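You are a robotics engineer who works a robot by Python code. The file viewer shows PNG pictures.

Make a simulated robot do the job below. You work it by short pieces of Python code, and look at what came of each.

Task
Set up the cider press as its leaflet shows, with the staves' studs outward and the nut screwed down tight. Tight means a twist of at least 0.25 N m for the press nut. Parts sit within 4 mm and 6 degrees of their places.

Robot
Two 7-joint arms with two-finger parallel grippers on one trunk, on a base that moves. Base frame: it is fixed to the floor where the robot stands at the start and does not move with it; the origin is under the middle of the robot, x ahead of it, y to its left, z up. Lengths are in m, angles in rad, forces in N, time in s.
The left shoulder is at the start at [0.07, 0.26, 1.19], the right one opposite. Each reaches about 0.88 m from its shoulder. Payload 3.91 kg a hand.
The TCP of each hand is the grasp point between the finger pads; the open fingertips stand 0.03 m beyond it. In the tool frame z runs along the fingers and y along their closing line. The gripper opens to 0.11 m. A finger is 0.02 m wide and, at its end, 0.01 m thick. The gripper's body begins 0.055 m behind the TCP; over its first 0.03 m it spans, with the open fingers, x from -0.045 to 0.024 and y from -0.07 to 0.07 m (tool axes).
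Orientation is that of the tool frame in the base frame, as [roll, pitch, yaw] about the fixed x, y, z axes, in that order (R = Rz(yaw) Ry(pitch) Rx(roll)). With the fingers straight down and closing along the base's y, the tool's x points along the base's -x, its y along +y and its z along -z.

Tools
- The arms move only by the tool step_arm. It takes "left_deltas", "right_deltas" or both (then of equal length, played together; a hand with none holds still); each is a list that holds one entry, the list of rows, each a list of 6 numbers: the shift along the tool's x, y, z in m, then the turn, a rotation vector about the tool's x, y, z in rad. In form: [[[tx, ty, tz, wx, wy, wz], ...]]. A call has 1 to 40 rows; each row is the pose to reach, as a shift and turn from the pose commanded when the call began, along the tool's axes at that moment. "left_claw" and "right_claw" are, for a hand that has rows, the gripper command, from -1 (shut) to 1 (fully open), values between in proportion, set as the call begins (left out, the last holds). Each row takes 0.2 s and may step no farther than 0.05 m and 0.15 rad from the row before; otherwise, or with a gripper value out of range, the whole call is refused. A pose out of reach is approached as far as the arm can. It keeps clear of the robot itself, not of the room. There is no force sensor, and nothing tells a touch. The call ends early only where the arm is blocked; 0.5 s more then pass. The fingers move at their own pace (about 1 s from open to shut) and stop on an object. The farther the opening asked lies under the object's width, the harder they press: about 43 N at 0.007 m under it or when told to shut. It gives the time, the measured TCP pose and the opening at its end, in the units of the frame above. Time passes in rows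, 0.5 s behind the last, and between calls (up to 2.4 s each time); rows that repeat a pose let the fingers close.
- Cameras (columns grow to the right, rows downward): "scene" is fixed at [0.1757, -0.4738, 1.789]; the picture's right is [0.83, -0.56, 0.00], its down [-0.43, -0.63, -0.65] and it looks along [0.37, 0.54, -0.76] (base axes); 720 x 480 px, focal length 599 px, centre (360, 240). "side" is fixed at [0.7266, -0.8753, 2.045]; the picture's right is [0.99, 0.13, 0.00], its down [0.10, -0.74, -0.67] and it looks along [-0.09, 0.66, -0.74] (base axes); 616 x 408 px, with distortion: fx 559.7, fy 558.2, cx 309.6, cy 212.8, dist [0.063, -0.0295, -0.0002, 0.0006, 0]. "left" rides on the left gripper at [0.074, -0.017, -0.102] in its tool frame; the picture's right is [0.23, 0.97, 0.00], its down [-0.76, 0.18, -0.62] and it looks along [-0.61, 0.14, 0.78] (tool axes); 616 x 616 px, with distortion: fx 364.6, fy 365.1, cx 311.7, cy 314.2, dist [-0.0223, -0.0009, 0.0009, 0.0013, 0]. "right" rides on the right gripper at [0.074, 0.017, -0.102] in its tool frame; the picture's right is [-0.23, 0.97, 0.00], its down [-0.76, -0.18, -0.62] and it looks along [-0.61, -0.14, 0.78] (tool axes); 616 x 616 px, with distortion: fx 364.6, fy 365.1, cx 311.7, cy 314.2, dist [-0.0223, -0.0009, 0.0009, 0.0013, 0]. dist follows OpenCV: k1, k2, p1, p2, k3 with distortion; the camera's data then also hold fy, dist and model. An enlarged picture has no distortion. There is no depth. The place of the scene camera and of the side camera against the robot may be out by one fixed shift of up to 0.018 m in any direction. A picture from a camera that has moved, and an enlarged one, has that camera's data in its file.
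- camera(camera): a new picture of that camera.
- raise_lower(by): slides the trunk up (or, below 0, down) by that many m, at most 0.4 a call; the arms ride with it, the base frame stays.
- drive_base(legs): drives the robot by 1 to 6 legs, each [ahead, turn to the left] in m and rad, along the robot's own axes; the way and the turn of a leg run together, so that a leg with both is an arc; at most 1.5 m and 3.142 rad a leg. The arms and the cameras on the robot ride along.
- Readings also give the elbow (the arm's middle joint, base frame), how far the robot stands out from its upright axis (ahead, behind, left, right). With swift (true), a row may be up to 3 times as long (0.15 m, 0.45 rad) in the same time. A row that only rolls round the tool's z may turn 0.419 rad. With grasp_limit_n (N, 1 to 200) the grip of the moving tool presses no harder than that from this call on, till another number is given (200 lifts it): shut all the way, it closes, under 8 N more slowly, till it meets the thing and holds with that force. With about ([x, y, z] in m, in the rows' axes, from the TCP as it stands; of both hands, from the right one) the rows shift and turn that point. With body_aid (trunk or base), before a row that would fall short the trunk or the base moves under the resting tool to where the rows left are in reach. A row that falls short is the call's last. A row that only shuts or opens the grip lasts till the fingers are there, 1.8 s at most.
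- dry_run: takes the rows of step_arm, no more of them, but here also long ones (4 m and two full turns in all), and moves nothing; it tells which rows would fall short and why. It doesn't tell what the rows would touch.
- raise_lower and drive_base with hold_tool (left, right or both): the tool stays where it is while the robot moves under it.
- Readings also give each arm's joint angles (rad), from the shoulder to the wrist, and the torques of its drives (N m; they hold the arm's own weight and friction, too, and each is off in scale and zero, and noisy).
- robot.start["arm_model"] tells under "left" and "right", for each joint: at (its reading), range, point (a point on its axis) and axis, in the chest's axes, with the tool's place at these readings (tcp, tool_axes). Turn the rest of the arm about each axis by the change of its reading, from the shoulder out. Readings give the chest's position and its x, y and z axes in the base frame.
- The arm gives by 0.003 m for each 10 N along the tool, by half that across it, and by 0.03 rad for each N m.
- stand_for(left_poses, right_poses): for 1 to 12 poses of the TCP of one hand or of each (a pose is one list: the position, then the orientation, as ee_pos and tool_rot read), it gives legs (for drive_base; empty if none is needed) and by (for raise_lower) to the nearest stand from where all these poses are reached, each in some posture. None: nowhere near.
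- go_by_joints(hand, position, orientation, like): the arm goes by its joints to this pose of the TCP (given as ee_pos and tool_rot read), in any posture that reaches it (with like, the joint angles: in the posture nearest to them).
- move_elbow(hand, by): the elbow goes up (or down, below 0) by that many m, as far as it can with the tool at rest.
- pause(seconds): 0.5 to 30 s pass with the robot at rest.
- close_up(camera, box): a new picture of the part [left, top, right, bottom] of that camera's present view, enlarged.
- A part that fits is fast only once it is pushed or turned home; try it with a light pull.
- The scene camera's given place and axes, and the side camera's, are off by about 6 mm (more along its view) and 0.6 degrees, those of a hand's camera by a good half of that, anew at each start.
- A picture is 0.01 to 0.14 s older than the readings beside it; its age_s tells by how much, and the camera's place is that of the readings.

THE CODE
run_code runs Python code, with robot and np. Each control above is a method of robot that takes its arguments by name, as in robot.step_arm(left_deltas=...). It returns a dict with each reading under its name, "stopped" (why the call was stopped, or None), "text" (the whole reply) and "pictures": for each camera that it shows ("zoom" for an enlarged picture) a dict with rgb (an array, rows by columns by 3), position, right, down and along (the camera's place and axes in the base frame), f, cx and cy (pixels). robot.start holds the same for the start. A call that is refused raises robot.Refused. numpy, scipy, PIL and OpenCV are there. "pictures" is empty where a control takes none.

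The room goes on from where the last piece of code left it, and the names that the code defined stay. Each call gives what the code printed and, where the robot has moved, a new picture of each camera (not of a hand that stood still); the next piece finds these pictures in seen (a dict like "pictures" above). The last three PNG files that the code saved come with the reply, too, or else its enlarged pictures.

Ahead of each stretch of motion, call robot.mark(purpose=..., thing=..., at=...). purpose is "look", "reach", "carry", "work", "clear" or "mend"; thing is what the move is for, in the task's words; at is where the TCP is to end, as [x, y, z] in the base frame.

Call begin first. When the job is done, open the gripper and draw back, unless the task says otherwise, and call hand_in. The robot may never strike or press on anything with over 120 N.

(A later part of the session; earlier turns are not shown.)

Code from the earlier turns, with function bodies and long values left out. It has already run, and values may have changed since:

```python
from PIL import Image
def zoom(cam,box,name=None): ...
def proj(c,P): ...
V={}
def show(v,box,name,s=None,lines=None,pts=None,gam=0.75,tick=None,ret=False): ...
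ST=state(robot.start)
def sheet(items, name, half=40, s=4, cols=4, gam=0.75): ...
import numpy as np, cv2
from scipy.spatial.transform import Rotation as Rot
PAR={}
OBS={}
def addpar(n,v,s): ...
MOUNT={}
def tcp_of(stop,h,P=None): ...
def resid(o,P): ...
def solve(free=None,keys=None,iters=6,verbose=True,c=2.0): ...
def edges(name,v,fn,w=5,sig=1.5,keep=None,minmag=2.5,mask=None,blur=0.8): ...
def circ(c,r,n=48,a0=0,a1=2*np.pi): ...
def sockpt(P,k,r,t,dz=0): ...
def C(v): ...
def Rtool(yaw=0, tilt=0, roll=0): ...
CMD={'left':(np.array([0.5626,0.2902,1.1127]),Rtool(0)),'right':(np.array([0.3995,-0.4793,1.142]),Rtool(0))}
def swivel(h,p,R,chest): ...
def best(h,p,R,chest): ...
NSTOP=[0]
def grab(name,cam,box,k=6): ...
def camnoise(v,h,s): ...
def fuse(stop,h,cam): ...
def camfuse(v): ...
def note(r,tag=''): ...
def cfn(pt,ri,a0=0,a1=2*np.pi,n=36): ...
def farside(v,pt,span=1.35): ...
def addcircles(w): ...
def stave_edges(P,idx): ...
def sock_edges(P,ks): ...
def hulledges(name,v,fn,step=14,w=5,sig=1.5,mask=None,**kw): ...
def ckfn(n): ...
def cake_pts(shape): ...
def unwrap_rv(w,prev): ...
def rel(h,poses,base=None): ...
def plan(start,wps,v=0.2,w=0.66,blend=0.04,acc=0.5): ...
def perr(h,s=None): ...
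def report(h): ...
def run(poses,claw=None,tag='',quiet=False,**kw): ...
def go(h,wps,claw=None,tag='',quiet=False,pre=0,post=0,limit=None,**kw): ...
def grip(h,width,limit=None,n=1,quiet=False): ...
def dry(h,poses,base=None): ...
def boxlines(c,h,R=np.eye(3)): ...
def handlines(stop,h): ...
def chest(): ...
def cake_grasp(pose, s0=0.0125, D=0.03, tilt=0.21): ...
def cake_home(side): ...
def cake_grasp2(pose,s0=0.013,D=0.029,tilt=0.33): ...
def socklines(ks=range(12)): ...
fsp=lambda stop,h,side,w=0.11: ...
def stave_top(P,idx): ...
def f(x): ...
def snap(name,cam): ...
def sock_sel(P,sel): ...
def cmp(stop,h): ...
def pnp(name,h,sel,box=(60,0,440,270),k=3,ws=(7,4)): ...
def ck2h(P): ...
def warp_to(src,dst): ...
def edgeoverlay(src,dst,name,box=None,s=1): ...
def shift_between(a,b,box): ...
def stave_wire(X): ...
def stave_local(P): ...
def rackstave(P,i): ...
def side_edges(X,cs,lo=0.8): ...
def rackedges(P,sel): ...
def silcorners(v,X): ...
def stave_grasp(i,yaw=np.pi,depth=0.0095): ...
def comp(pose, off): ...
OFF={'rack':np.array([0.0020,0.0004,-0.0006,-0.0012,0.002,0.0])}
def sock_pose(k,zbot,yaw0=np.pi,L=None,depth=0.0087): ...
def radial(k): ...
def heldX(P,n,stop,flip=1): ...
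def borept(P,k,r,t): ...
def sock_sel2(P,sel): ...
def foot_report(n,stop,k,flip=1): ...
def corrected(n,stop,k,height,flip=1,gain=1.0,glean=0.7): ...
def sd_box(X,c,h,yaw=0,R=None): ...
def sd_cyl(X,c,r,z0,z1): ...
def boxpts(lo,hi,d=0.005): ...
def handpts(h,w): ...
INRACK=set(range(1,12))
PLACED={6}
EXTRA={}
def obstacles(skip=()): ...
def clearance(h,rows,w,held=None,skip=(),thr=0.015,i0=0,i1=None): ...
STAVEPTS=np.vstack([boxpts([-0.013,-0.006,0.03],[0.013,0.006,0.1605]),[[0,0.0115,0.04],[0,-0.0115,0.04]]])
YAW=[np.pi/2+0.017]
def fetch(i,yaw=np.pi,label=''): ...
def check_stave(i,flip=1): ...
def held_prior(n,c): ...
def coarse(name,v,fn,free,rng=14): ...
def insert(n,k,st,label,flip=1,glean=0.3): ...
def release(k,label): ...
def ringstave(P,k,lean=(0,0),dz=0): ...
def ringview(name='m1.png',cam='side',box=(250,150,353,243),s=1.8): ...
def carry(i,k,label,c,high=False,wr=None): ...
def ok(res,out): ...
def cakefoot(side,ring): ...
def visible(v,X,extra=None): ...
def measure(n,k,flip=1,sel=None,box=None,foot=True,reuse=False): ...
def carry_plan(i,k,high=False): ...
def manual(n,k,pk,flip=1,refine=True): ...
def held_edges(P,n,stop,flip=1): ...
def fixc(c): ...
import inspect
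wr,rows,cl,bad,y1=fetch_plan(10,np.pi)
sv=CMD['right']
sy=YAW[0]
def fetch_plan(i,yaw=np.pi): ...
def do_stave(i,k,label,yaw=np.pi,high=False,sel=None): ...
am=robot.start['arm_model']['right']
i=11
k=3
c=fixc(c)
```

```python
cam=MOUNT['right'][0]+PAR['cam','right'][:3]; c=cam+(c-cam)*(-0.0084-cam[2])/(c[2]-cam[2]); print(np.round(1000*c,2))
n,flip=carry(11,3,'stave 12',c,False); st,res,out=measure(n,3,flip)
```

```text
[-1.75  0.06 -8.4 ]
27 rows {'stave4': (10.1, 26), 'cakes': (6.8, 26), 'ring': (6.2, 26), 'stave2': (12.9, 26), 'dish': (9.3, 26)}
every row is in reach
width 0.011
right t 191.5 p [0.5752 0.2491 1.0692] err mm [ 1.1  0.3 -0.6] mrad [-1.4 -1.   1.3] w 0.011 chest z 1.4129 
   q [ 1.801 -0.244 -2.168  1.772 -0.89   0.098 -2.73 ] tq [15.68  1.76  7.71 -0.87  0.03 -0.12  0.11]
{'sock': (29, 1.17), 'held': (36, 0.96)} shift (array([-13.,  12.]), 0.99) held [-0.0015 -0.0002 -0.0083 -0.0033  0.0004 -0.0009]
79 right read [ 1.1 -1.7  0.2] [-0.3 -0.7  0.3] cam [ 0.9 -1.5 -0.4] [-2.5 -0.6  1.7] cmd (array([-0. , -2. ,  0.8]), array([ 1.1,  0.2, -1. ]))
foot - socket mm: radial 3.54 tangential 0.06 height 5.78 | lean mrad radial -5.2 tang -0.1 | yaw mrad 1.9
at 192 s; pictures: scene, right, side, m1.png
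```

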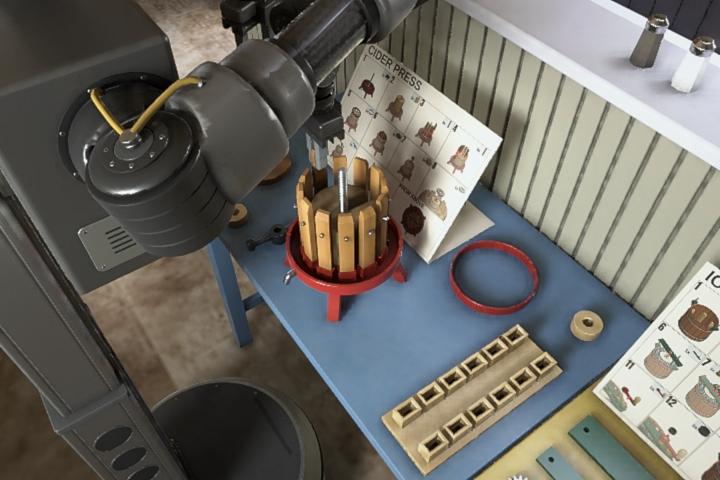

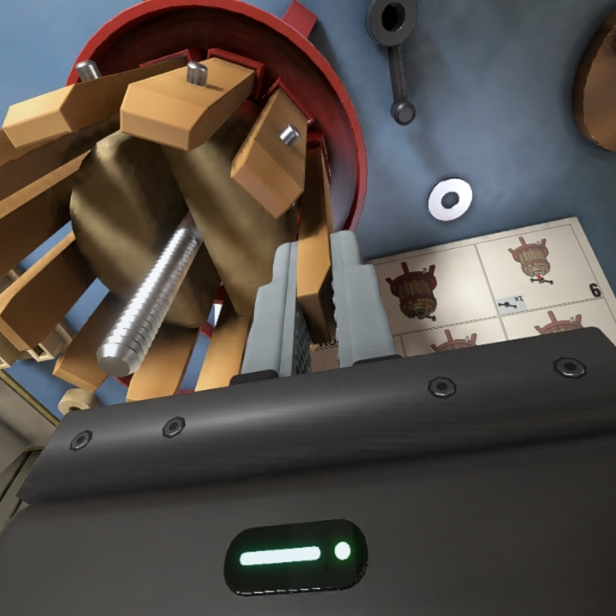

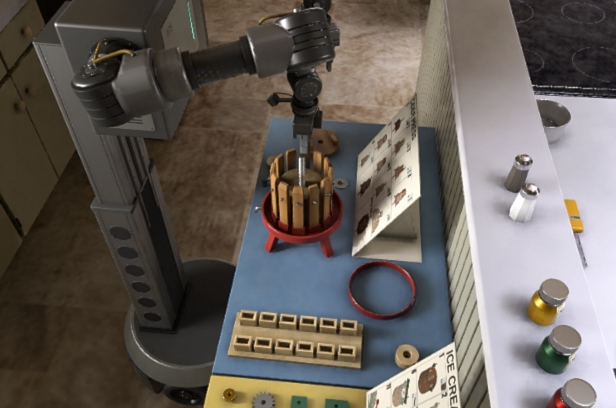

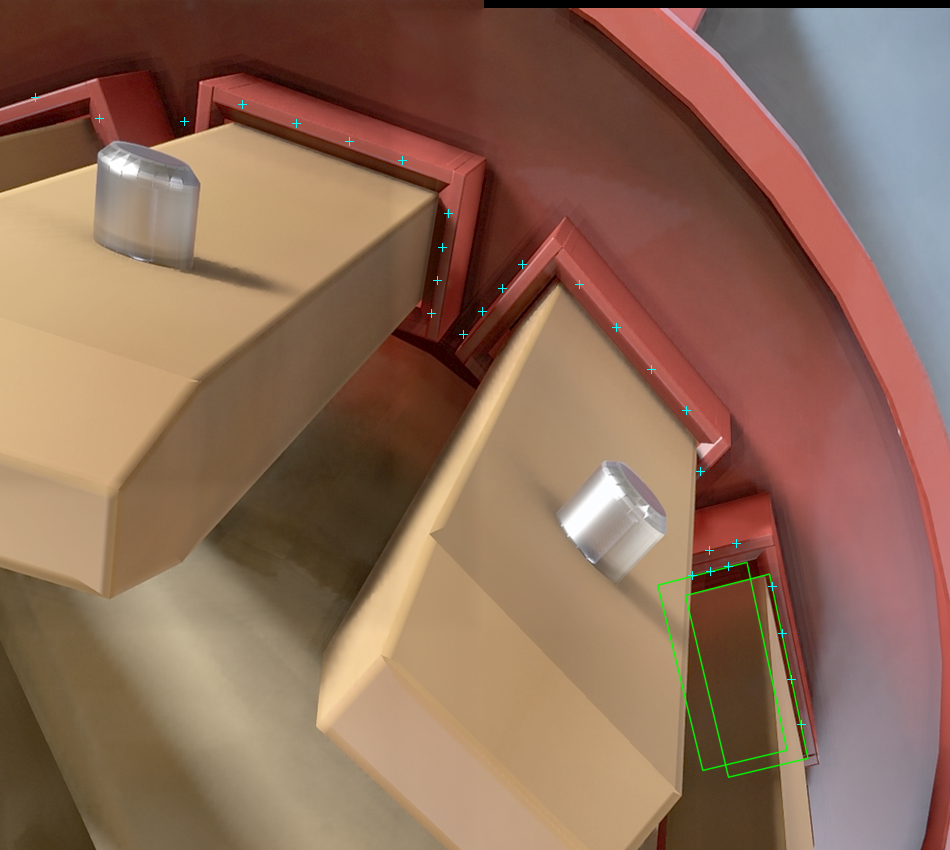

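```python
v0=V['right74']; v1=V['right79']
cs=[(2,1,1),(2,1,-1),(3,1,-1),(3,1,1),(4,1,-1),(4,1,1),(5,1,-1)]
X=sockpt(PAR,[a[0] for a in cs],[a[1] for a in cs],[a[2] for a in cs]); uv=proj(C(v0),X); print(np.round(uv,1))
items=[(v0,u) for u in uv]+[(v0,uv[0])]+[(v1,u+[1,3]) for u in uv]
sheet(items,'m2.png',half=36,s=4,cols=4,gam=0.6)
```

```text
[[923.6 529.4]
 [970.4 761.5]
 [881.6 441.9]
 [703.8 231. ]
 [616.2 169. ]
 [348.7  74.9]
 [246.1  71.3]]
at 192 s; pictures: m2.png
```

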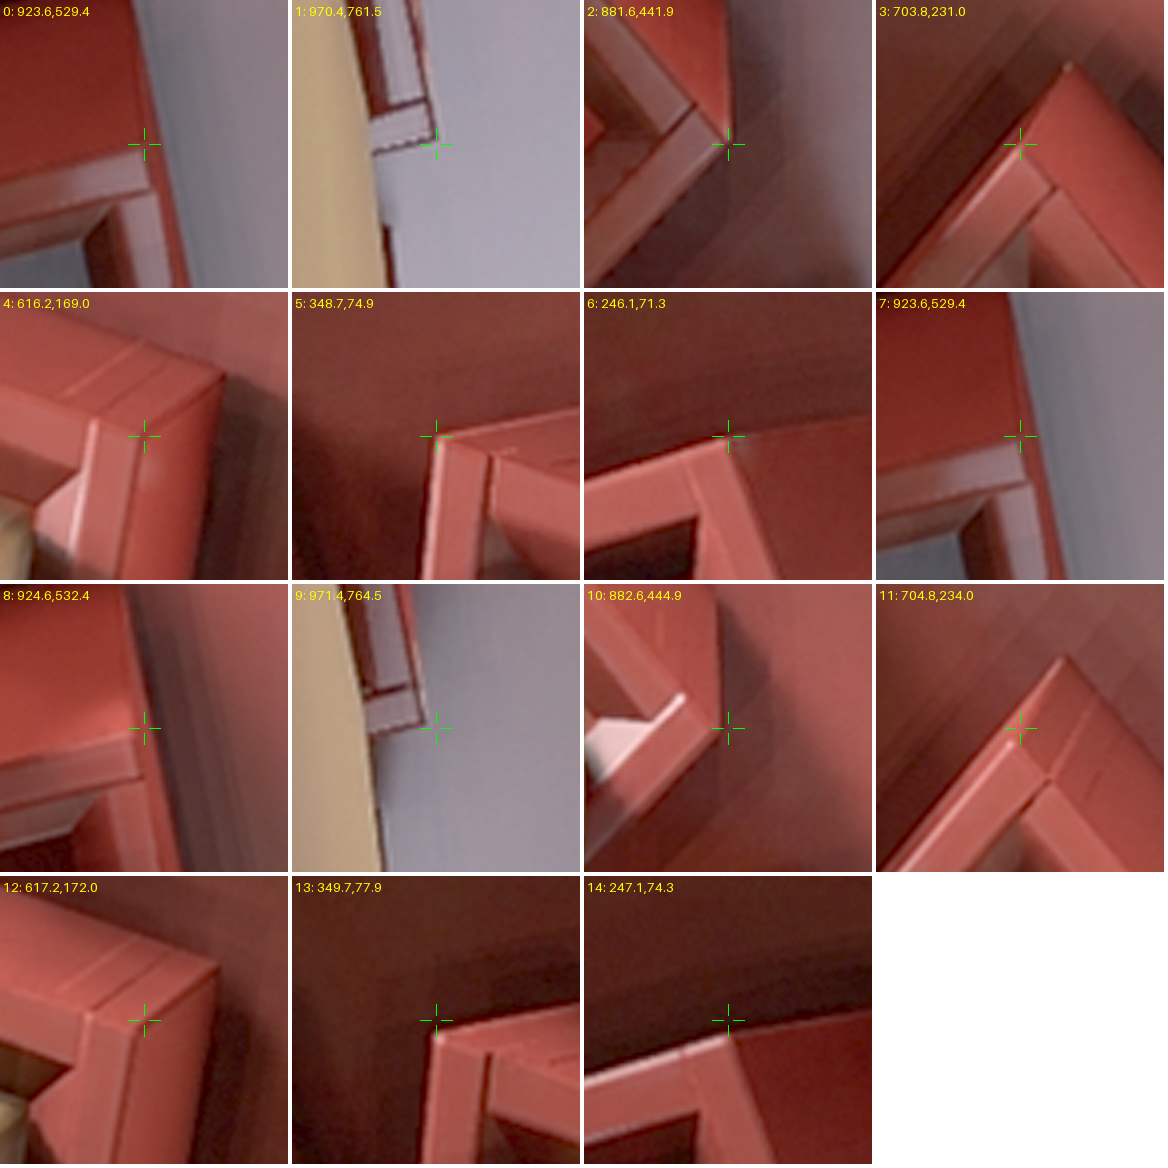

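```python
sh=np.array([(-2.3,0),(-2.5,-0.2),(-2.3,0.3),(-1.7,1.5),(-1,2),(0,3.8),(0,3.3)])+[1,3]
pk=np.c_[np.array(cs)+[1,0,0],uv+sh]
out=manual(n,3,pk)
a=show(C(v0),[780,480,1020,800],'x',s=2.5,gam=0.6,ret=True,lines=[heldX(PAR,n-1,74,1)[3][[0,1,2,3,0]]])
b=show(C(v1),[780,480,1020,800],'x',s=2.5,gam=0.6,ret=True,lines=[heldX(PAR,n,79,1)[3][[0,1,2,3,0]]])
Image.fromarray(np.hstack([np.array(a),np.array(b)])).save('m2.png')
```

```text
res [ 0.2  0.6  0.3  0.   0.3  0.7  0.2  0.3 -0.3  0.1 -0.4 -1.3 -0.1 -0.8]
79 right read [ 0.9 -0.4 -0.2] [ 0.8 -0.8  0.1] cam [ 0.7 -0.3 -0.8] [-1.4 -0.7  1.5] cmd (array([-0.1, -0.7,  0.4]), array([ 2.2,  0.2, -1.1]))
foot - socket mm: radial 2.10 tangential -0.04 height 6.14 | lean mrad radial -4.1 tang -0.2 | yaw mrad 2.0
at 192 s; pictures: m1.png, m2.png
```

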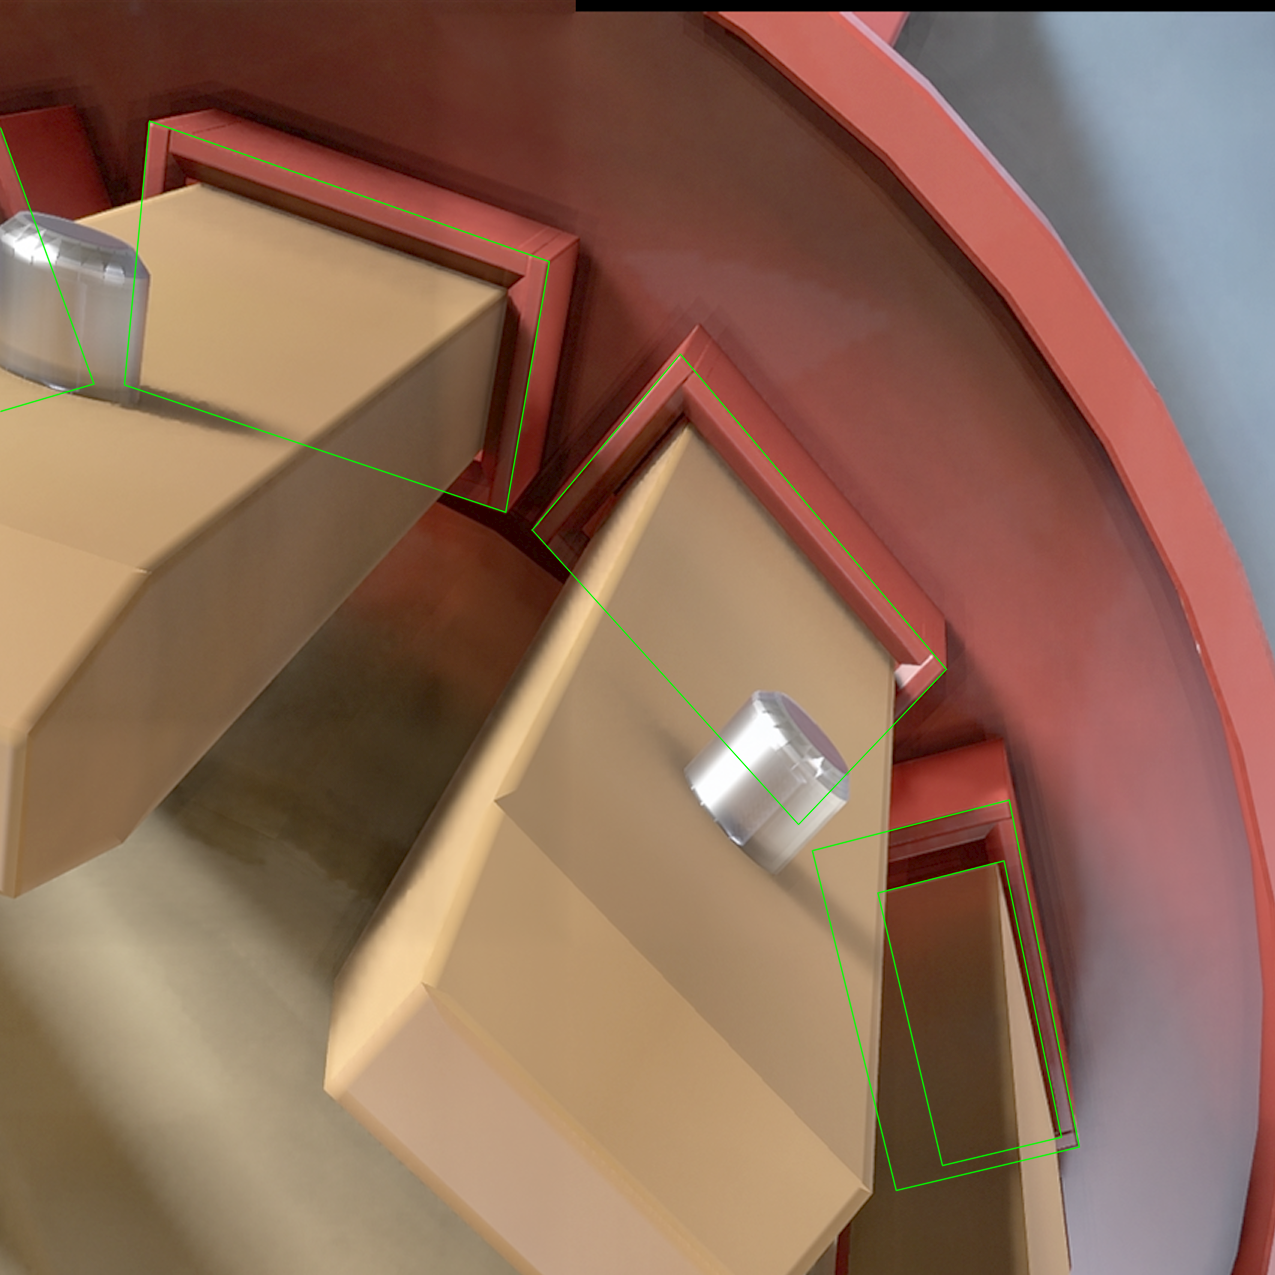

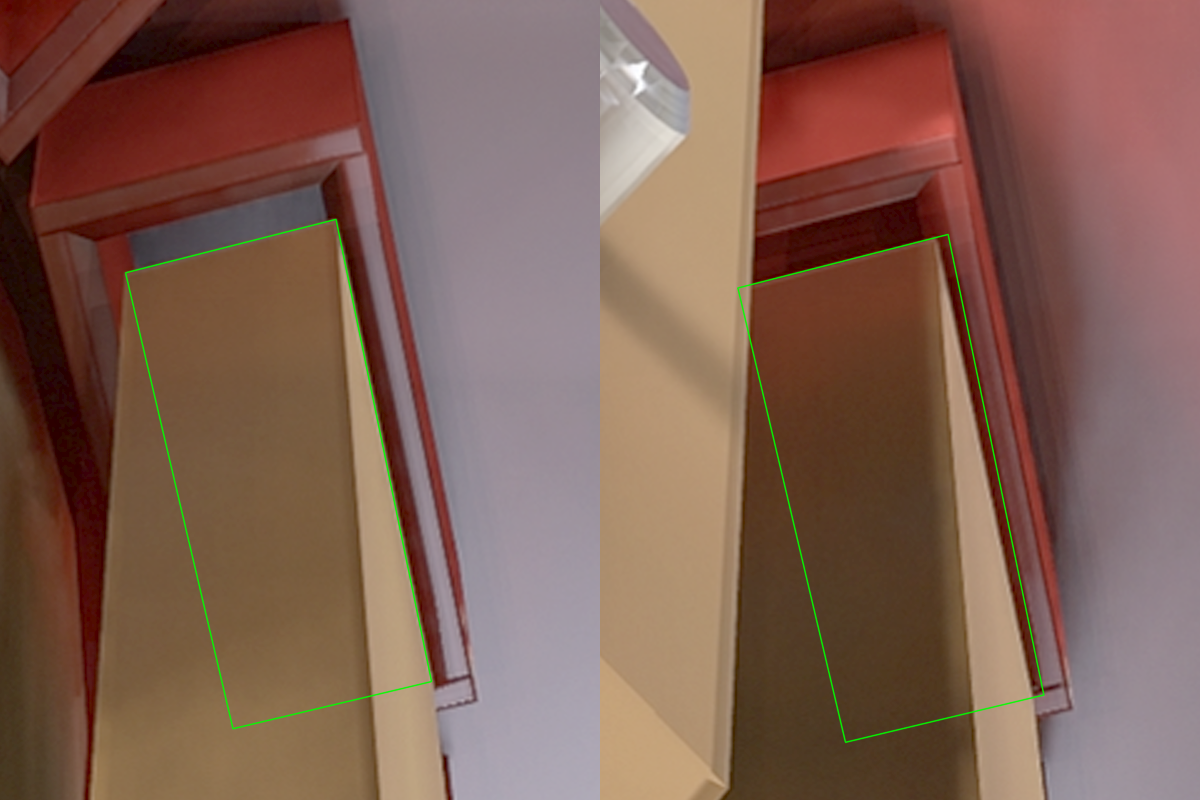

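```python
PAR['held',n][1]=-0.0004; PAR['held',n][3]=-0.0004
out=foot_report(n,st,3,1)
print(proj(C(v1),heldX(PAR,n,79,1)[3])-proj(C(v0),heldX(PAR,n-1,74,1)[3]))
top=insert(n,3,st,'stave 12',flip)
if top<1.0495: release(3,'stave 12')
print(PLACED)
```

```text
foot - socket mm: radial 1.52 tangential -0.04 height 6.14 | lean mrad radial -1.2 tang -0.2 | yaw mrad 2.0
[[1.188  6.3629]
 [0.8979 7.1529]
 [0.7753 7.0214]
 [1.0742 6.2447]]
foot - socket mm: radial 1.52 tangential -0.04 height 6.14 | lean mrad radial -1.2 tang -0.2 | yaw mrad 2.0
right t 193.3 p [0.5735 0.2465 1.0377] err mm [-0.6 -0.9  0.6] mrad [ 1.  -0.9  1.7] w 0.011 chest z 1.4129 
   q [ 1.733 -0.257 -2.215  1.733 -0.869  0.049 -2.754] tq [15.02  0.49  6.47  0.03 -0.12  0.2   0.06]
stave top z 1.0460 (seated 1.0465)
{0, 1, 2, 3, 4, 5, 6, 7, 8, 9, 10, 11}
at 194 s; pictures: scene, right, side
```

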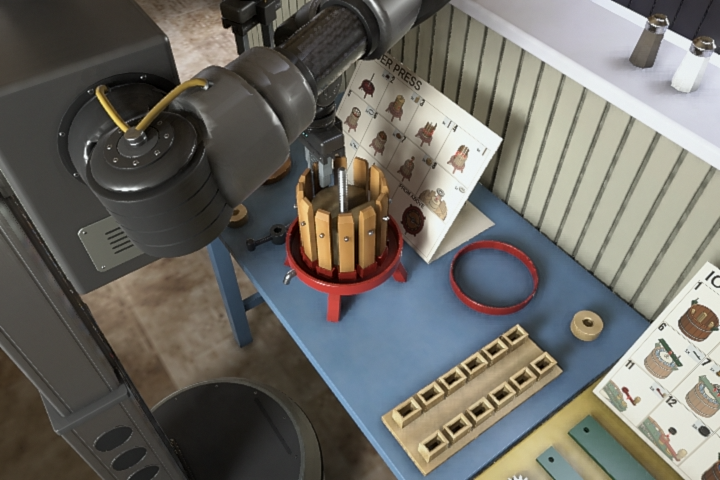

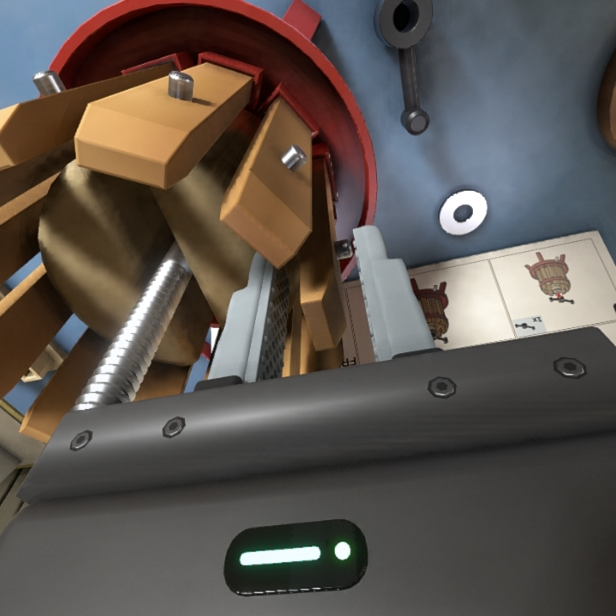

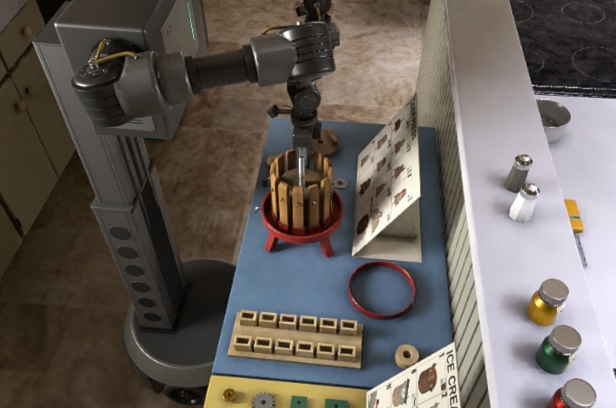

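```python
print(list(V.keys())); print({k:np.round(v,4) for k,v in PAR.items() if not (isinstance(k,tuple) and k[0] in('tcp','held','pick'))})
z=zoom('side',[340,250,426,326],'m1.png')
z=zoom('scene',[440,230,550,320],'m2.png')
z=zoom('scene',[285,140,405,290],'m3.png')
```

```text
['scene0', 'side0', 'left0', 'right0', 'scene0h', 'side0h', 'side0r', 'scene0c', 'right2', 'left2', 'side2h', 'right4', 'scene4h', 'side4h', 'scene5', 'side5', 'right5', 'right6', 'right7', 'side7', 'scene7', 'side8', 'scene8', 'right8', 'right10', 'left13', 'side13', 'left14', 'left15', 'left16', 'side16', 'scene16', 'side16b', 'right18', 'side19', 'scene19', 'right19', 'right21', 'scene21', 'side21', 'right22', 'right23', 'right24', 'right27', 'right29', 'right32', 'side32', 'right34', 'right37', 'right39', 'right42', 'right44', 'right47', 'right49', 'right51full', 'right51c', 'right52', 'right54', 'right57', 'right59', 'right62', 'right64', 'right67', 'right69', 'right72', 'right74', 'right77', 'right79']
{('cam', 'scene'): array([ 0.0024, -0.001 , -0.0019, -0.0011,  0.0003,  0.0051]), ('cam', 'side'): array([ 0.0063, -0.0045,  0.0007,  0.0021, -0.0008, -0.0021]), ('cam', 'left'): array([-0.0017, -0.0004,  0.0014, -0.002 ,  0.0022,  0.0027]), ('cam', 'right'): array([ 0.0017, -0.0019, -0.0028,  0.0011,  0.0004,  0.0062]), 'base': array([0.577 , 0.1718, 0.9031, 0.0173]), 'sock': array([0.0761, 0.0165, 0.0095]), 'fing': array([0.0097, 0.0557, 0.0301]), 'screw': array([ 0.024 ,  0.025 ,  0.0455, -0.0644]), 'rack': array([ 0.4867, -0.1565,  0.9811,  0.0203,  0.05  ,  0.0701]), 'stave': array([0.0107, 0.0036, 0.013 , 0.006 , 0.0138, 0.048 , 0.014 ]), ('pt', 'washer'): array([0.6687, 0.373 , 0.8039]), ('pt', 'block1'): array([0.4525, 0.4277, 0.823 ]), ('pt', 'plate'): array([0.5855, 0.5465, 0.8171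]), ('pt', 'spin'): array([0.577 , 0.1722, 1.0834]), ('pt', 'nut'): array([0.5046, 0.3237, 0.8286]), ('pt', 'block2'): array([ 0.8819, -0.2046,  0.8224]), ('pt', 'gold'): array([ 0.4808, -0.3536,  0.8145]), ('pt', 'rackc'): array([ 0.4561, -0.2521,  0.8087]), ('pt', 'TL'): array([0.8661, 0.512 , 1.0638]), 'rad': array([0.0227, 0.0091, 0.0267, 0.0658, 0.0091, 0.0173, 0.0087, 0.0872]), ('pt', 'hoop'): array([ 0.814 , -0.0173,  0.8207]), 'cake': array([0.0638, 0.0097, 0.1105, 0.0054, 0.0039, 0.0027, 0.0058]), 'table': array([0.8014]), 'ck1': array([ 0.5659, -0.0122, -0.1823]), 'ck2': array([0.8658, 0.6261, 0.0228]), 'fscrew': array([ 0.0055,  0.0161, -0.0485]), 'ck1b': array([ 0.6477, -0.0496, -0.2017]), 'spr': array([0.0055]), 'ck2b': array([0.8674, 0.6261, 0.0291]), 'ck2h': array([ 0.5782,  0.1858,  0.9131, -0.0271,  0.0301,  0.012 ]), 'ck2c': array([0.8661, 0.6259, 0.0523]), 'stl': array([ 0.1683,  0.003 , -0.    ,  0.    ]), 'bore': array([0.0135, 0.0065, 0.0015])}
at 194 s; pictures: m1.png, m2.png, m3.png
```

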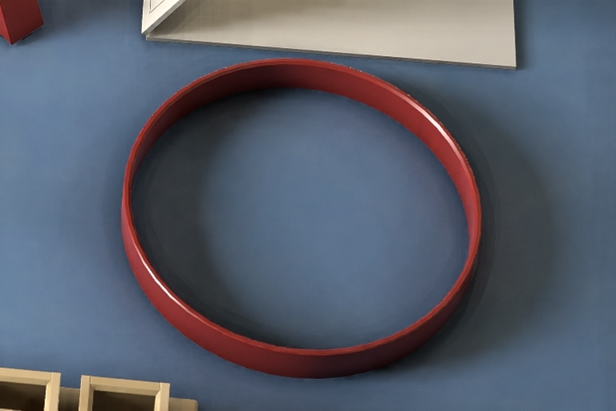

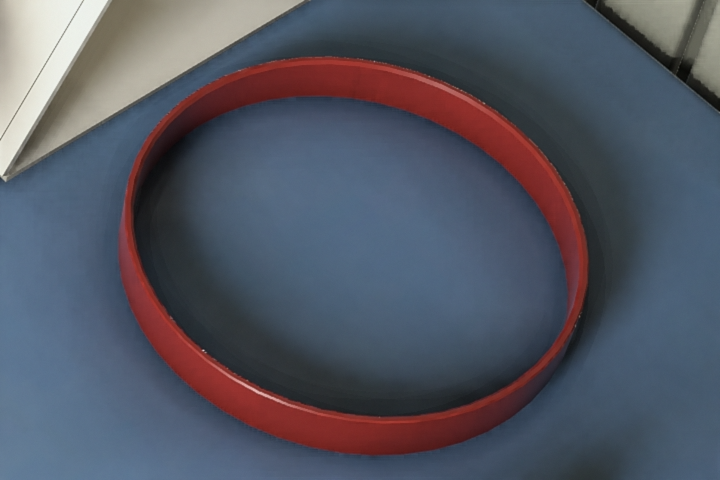

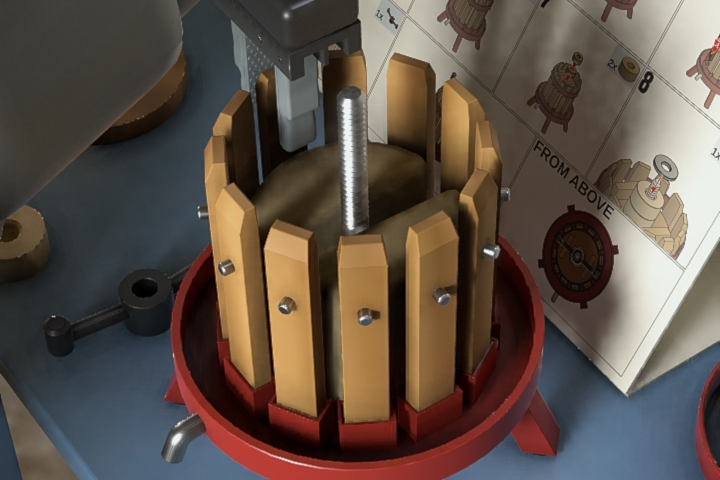

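```python
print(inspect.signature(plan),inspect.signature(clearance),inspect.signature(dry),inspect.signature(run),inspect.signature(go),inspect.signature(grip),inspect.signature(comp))
print(OFF, EXTRA if not callable(EXTRA) else '', list(obstacles().keys()))
H0=PAR['pt','hoop'].copy()
def hoop_pinch(c,al,ztcp): return (np.array([c[0]+0.0853*np.cos(al),c[1]+0.0853*np.sin(al),ztcp]),Rtool(al+1.5*np.pi))
def reach_hoop(al,ztcp=0.8405):
    p,R=CMD['right']; G=hoop_pinch(H0,al,ztcp); y0=YAW[0]; y1=al+1.5*np.pi
    up=np.array([p[0],p[1],1.10]); pre=G[0]+[0,0,0.06]
    m1=np.array([0.665,0.17,1.11]); m2=np.array([0.71,0.03,1.05])
    wr=[(up,R,0.12,0.014),(m1,Rtool(y0+0.3*(y1-y0)),0.22,0.05),(m2,Rtool(y0+0.62*(y1-y0)),0.22,0.05),(pre,G[1],0.18,0.025),(G[0],G[1],0.08)]
    return wr,y1
for al in np.radians([-90,-120,-150,-180]):
    wr,y1=reach_hoop(al); rows=plan(CMD['right'],wr,w=0.72); print(round(np.degrees(al)),np.round(wr[-1][0],4),len(rows),clearance('right',rows,0.03)); r=dry('right',wr)
    print(best('right',wr[-1][0],wr[-1][1],chest()))
```

```text
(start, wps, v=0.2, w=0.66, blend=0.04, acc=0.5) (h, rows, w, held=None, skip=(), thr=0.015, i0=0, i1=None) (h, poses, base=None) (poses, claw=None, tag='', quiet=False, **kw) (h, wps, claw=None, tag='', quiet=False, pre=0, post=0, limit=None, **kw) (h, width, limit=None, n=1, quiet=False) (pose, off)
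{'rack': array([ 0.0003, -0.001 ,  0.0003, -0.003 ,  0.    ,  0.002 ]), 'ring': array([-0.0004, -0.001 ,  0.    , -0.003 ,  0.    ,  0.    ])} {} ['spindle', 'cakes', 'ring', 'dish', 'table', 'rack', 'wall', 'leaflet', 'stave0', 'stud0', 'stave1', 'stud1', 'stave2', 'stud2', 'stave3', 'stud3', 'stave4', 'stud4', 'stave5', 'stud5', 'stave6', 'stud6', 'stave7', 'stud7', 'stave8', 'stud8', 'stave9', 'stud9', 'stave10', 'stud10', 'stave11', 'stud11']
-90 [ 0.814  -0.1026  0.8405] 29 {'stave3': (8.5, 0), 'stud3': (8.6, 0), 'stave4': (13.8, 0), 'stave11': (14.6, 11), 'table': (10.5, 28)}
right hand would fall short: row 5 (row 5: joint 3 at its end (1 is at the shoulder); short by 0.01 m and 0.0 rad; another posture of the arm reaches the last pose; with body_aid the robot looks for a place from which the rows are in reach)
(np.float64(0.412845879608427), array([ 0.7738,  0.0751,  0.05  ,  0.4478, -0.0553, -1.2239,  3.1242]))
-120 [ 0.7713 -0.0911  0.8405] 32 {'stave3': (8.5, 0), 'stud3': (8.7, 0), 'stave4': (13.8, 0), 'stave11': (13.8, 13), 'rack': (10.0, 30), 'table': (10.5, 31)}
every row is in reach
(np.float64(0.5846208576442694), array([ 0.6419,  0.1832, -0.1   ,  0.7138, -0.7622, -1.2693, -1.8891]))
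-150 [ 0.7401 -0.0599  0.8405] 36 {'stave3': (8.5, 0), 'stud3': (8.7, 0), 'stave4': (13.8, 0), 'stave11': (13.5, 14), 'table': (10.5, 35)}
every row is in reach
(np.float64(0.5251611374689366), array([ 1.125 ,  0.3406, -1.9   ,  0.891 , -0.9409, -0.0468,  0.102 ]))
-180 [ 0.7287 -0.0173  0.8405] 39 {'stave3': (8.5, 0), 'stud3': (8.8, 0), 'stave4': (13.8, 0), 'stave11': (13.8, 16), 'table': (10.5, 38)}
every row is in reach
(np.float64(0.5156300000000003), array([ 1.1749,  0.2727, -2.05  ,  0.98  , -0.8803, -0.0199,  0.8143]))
at 194 s; pictures: scene, side
```

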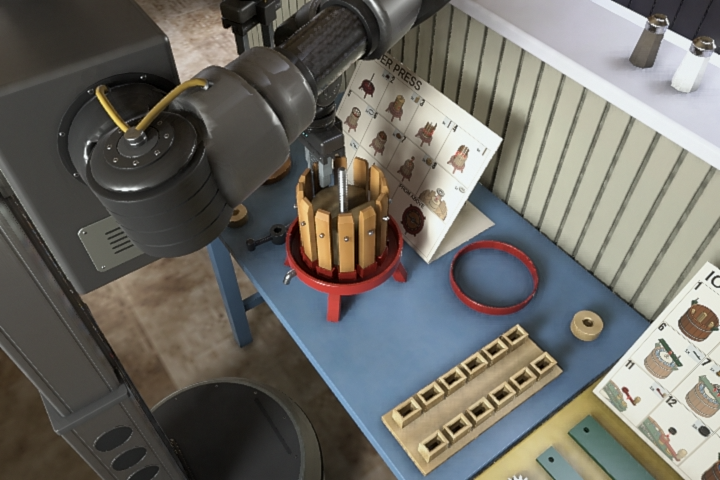

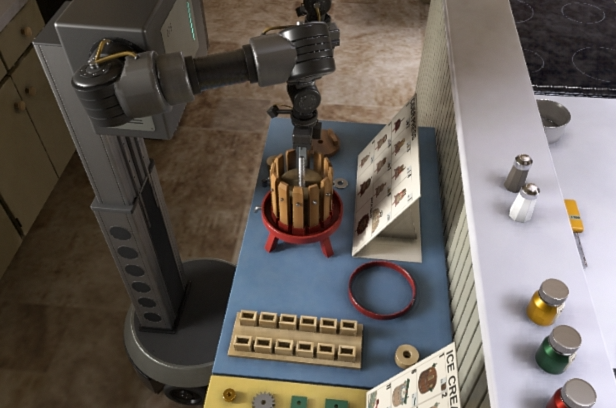

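```python
AL=np.radians(-142)
p,R=CMD['right']; G=comp(hoop_pinch(H0,AL,0.8400),OFF['rack']); y0=YAW[0]; y1=AL+1.5*np.pi; pre=G[0]+[0,0,0.06]
wr=[(np.array([p[0],p[1],1.105]),R,0.12,0.014),(np.array([0.668,0.17,1.12]),Rtool(y0+0.28*(y1-y0)),0.22,0.05),(np.array([0.715,0.02,1.06]),Rtool(y0+0.62*(y1-y0)),0.22,0.05),(pre,G[1],0.18,0.025),(G[0],G[1],0.08)]
rows=plan(CMD['right'],wr,w=0.73); print(len(rows),clearance('right',rows,0.03)); r=dry('right',wr)
assert 'every row' in r['text']
robot.mark(purpose='reach',thing='hoop',at=[float(x) for x in G[0]])
run({'right':rows},{'right':0.03},tag='to hoop'); YAW[0]=y1
st=NSTOP[0]; v=grab('right%d'%st,'right',[0,0,420,400],3)
H=PAR['pt','hoop']
show(C(v),[0,0,1260,1200],'m1.png',s=0.95,lines=[circ(H,0.0872,96)[0],circ(H,0.084,96)[0],circ(H-[0,0,0.02],0.084,96)[0]],gam=0.7)
```

```text
35 {'stave3': (8.5, 0), 'stud3': (8.7, 0), 'stave4': (13.8, 0), 'table': (9.6, 34)}
every row is in reach
right t 201.6 p [ 0.7472 -0.0681  0.8406] err mm [0.7 0.7 0.9] mrad [-4.4  3.5  0.6] w 0.03 chest z 1.4123 
   q [ 1.136  0.332 -1.929  0.85  -0.934 -0.003 -0.052] tq [18.84  1.91  5.62  0.29  0.16 -0.1   0.13]
at 202 s; pictures: scene, right, side, m1.png
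```

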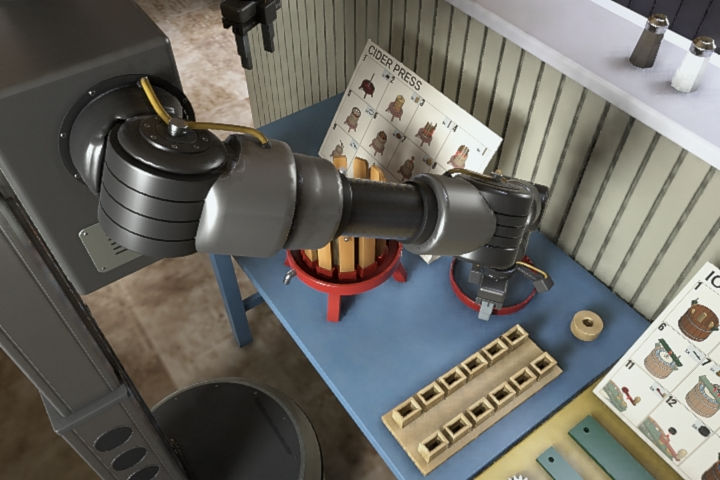

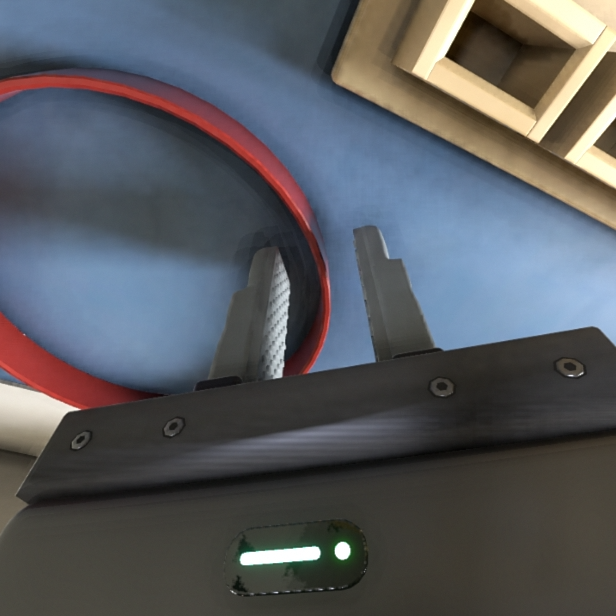

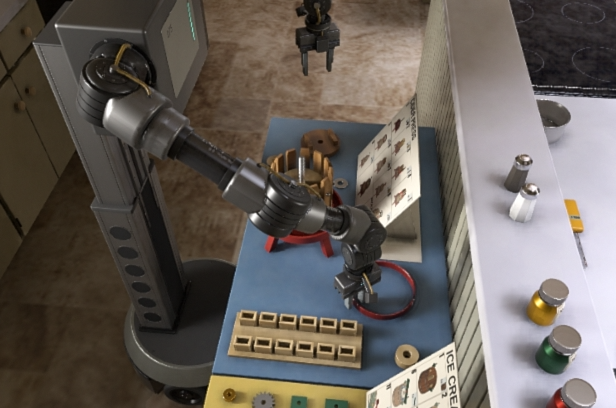

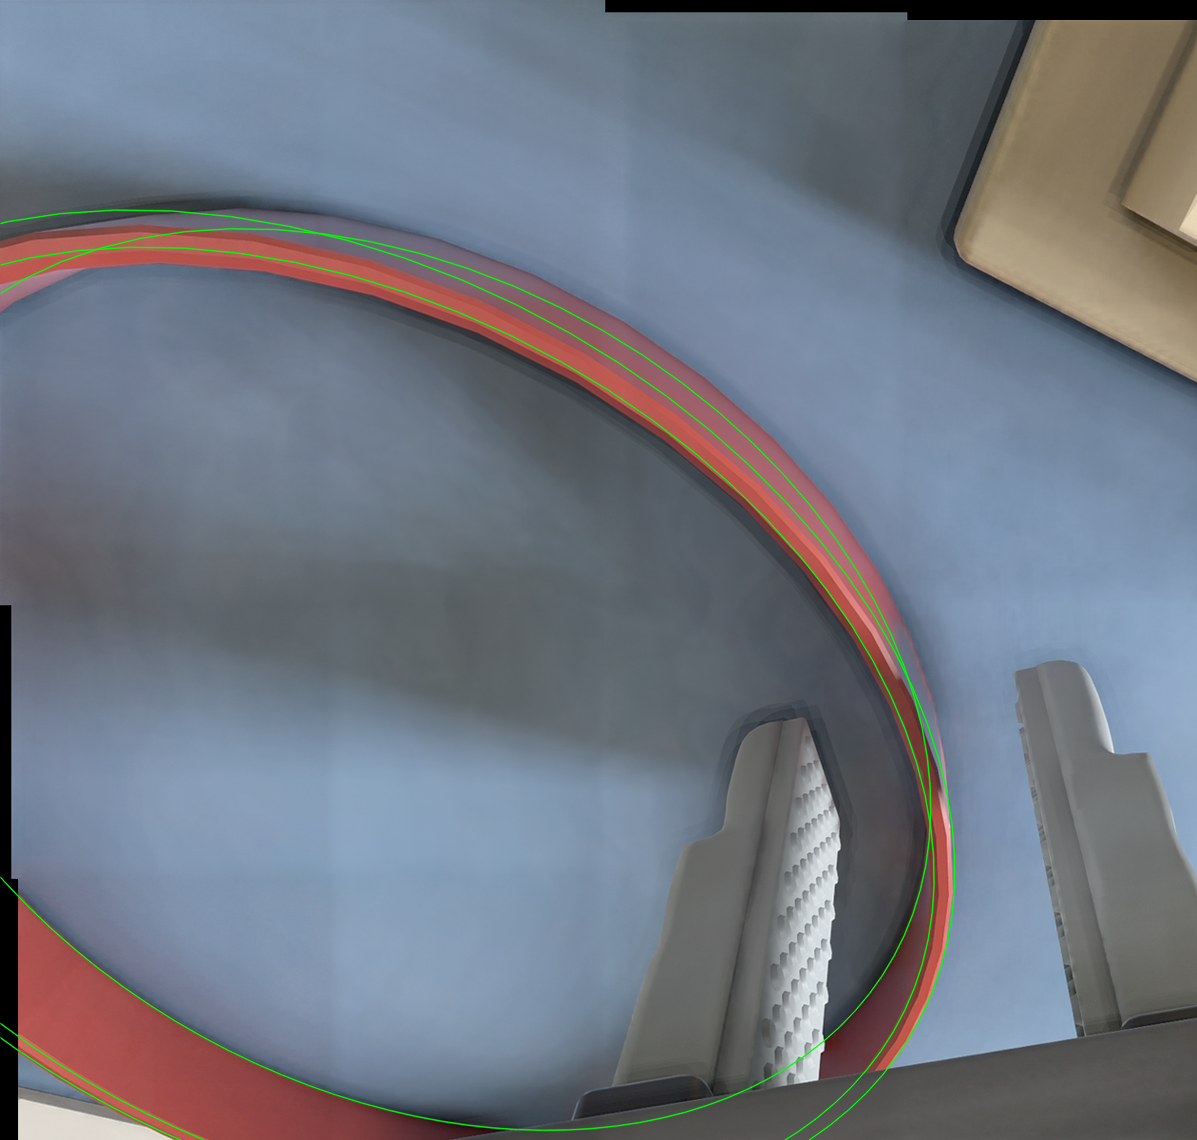

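```python
addpar('hoopd',[0.0835,0.0867,0.020],[0.002,0.002,0.002])
def ringX(P,key,dim,which,A):
    q=P[key]; d=P[dim]; R=Rot.from_rotvec([q[3],q[4],0]).as_matrix(); which=np.asarray(which)
    r=np.where(which%2==0,d[0],d[1]); z=np.where(which<2,0,-d[2])
    X=np.stack([r*np.cos(A),r*np.sin(A),z],1)@R.T+q[:3]; T=np.stack([-np.sin(A),np.cos(A),0*A],1)@R.T
    return X,T
def ring_sdf(key,dim):
    q=PAR[key]; d=PAR[dim]; R=Rot.from_rotvec([q[3],q[4],0]).as_matrix()
    def f(Y):
        L=(Y-q[:3])@R; a=np.stack([np.abs(np.hypot(L[:,0],L[:,1])-0.5*(d[0]+d[1]))-0.5*(d[1]-d[0]),np.abs(L[:,2]+d[2]/2)-d[2]/2],1)
        return np.linalg.norm(np.maximum(a,0),axis=1)+np.minimum(a.max(1),0)
    return f
def hand_sdf(h,stop,w):
    p,R=tcp_of(stop,h)
    def f(Y):
        L=(Y-p)@R; I=np.eye(3); o=[sd_box(L,np.array([0,0,-0.085]),np.array([0.029,0.06,0.031]),R=I)]
        for a in (-1,1):
            o+=[sd_box(L,np.array([0,a*(w/2+0.005),0.015]),np.array([0.0105,0.0055,0.0155]),R=I),sd_box(L,np.array([0,a*(w/2+0.008),-0.025]),np.array([0.0105,0.0085,0.033]),R=I)]
        return np.min(o,0)
    return f
def vis2(v,X,sdfs,d0=0.002,d1=0.25,m=-0.0001):
    o=C(v)['position']; D=o-X; L=np.linalg.norm(D,axis=1); D=D/L[:,None]; s=np.r_[np.arange(d0,0.03,0.001),np.arange(0.03,d1,0.002)]
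    Y=X[:,None]+D[:,None]*np.minimum(s[None],L[:,None]-0.02)[...,None]; good=np.ones(len(X),bool)
    for f in sdfs: good&=(f(Y.reshape(-1,3)).reshape(len(X),-1).min(1)>m)
    uv=proj(C(v),X); Hh,Ww=v['rgb'].shape[:2]
    good&=(uv[:,0]>25)&(uv[:,0]<Ww-25)&(uv[:,1]>25)&(uv[:,1]<Hh-25)
    return good
def ring_fn(v,key,dim,sdfs=(),n=72,which=(0,1,2,3)):
    A=np.tile(np.arange(n)*2*np.pi/n,len(which)); Wc=np.repeat(which,n); X,T=ringX(PAR,key,dim,Wc,A)
    g=vis2(v,X,[ring_sdf(key,dim)]+list(sdfs)); A=A[g]; Wc=Wc[g]
    return lambda P: ringX(P,key,dim,Wc,A)
def ring_lines(key,dim,which=(0,1,2,3)):
    A=np.linspace(0,2*np.pi,121); return [ringX(PAR,key,dim,[w]*121,A)[0] for w in which]
addpar('hoop0',np.r_[H0,0,0],[0.003,0.003,0.002,0.004,0.004])
PAR['hoop0'][:2]+=[-0.0008,0.001]
for w in (16,9,5,4):
    fn=ring_fn(v,'hoop0','hoopd',[hand_sdf('right',st,0.032)]); edges(('e','hoop0'),v,fn,w=w); solve(free=['hoop0','hoopd'],keys=[('e','hoop0')],iters=4,verbose=False)
print(PAR['hoop0'],PAR['hoopd'],np.median(np.abs(resid(OBS['e','hoop0'],PAR))))
p,R=tcp_of(st,'right'); print('hoop centre in tool',R.T@(PAR['hoop0'][:3]-p))
show(C(v),[0,0,1260,1200],'m1.png',s=0.95,pts=fn(PAR)[0],gam=0.7)
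```

```text
[ 0.8136 -0.0162  0.8219  0.0091 -0.0027] [0.0838 0.087  0.0224] 0.5458428846116589
hoop centre in tool [ 0.0003 -0.0845  0.0185]
at 202 s; pictures: m1.png
```

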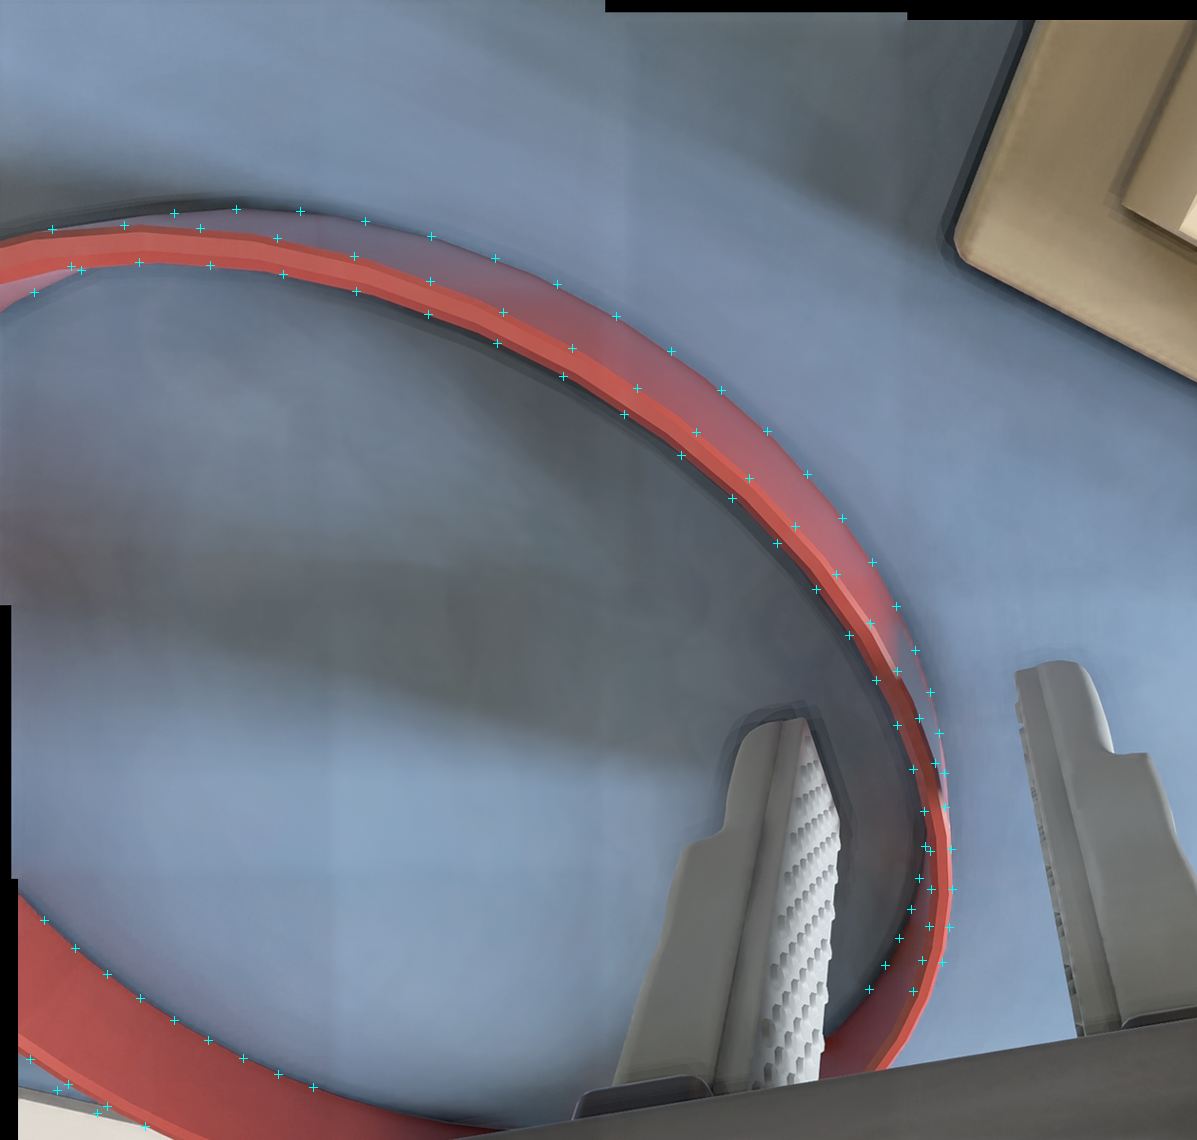

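```python
del OBS['e','hoop0']
G=CMD['right']; ALP=np.radians(-134); B=PAR['base']
wr=[(G[0]+[-0.001,-0.001,0.04],G[1],0.08,0.015),(G[0]+[-0.03,-0.012,0.22],G[1],0.18,0.05),(np.array([0.665,-0.035,1.16]),G[1],0.18)]
r=dry('right',wr+[hoop_pinch(B,ALP,1.16),hoop_pinch(B,ALP,1.078)])
robot.mark(purpose='reach',thing='hoop',at=[float(x) for x in G[0]])
grip('right',0.0); print(ST['right']['w'])
assert 0.001<ST['right']['w']<0.006
robot.mark(purpose='carry',thing='hoop',at=[float(x) for x in hoop_pinch(B,ALP,1.078)[0]])
go('right',wr,tag='lift hoop')
st=NSTOP[0]; v=grab('right%d'%st,'right',[0,0,420,420],3)
p,R=tcp_of(st,'right'); addpar('hoop1',np.r_[p+R@[0.0003,-0.0851,0.0185],0,0],[0.003,0.003,0.01,0.1,0.1])
show(C(v),[0,0,1260,1260],'m1.png',s=0.9,lines=ring_lines('hoop1','hoopd',(0,1)),gam=0.7)
```

```text
every row is in reach
right t 202.6 p [ 0.7476 -0.0703  0.8413] err mm [ 1.1 -1.5  1.6] mrad [-5.   4.2  6.6] w 0.0024 chest z 1.4122 
   q [ 1.136  0.335 -1.929  0.855 -0.934 -0.005 -0.052] tq [20.34  1.61  6.21 -0.08  0.06 -0.25  0.14]
0.0024
right t 205.4 p [ 0.6655 -0.0342  1.1603] err mm [0.5 0.8 0.3] mrad [-6.9  6.6  2.6] w 0.0024 chest z 1.4159 
   q [ 1.868  0.578 -2.005  1.962 -1.236  0.136  0.707] tq [17.62 -1.05 10.09 -1.04  0.3  -0.23  0.07]
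at 205 s; pictures: scene, right, side, m1.png
```

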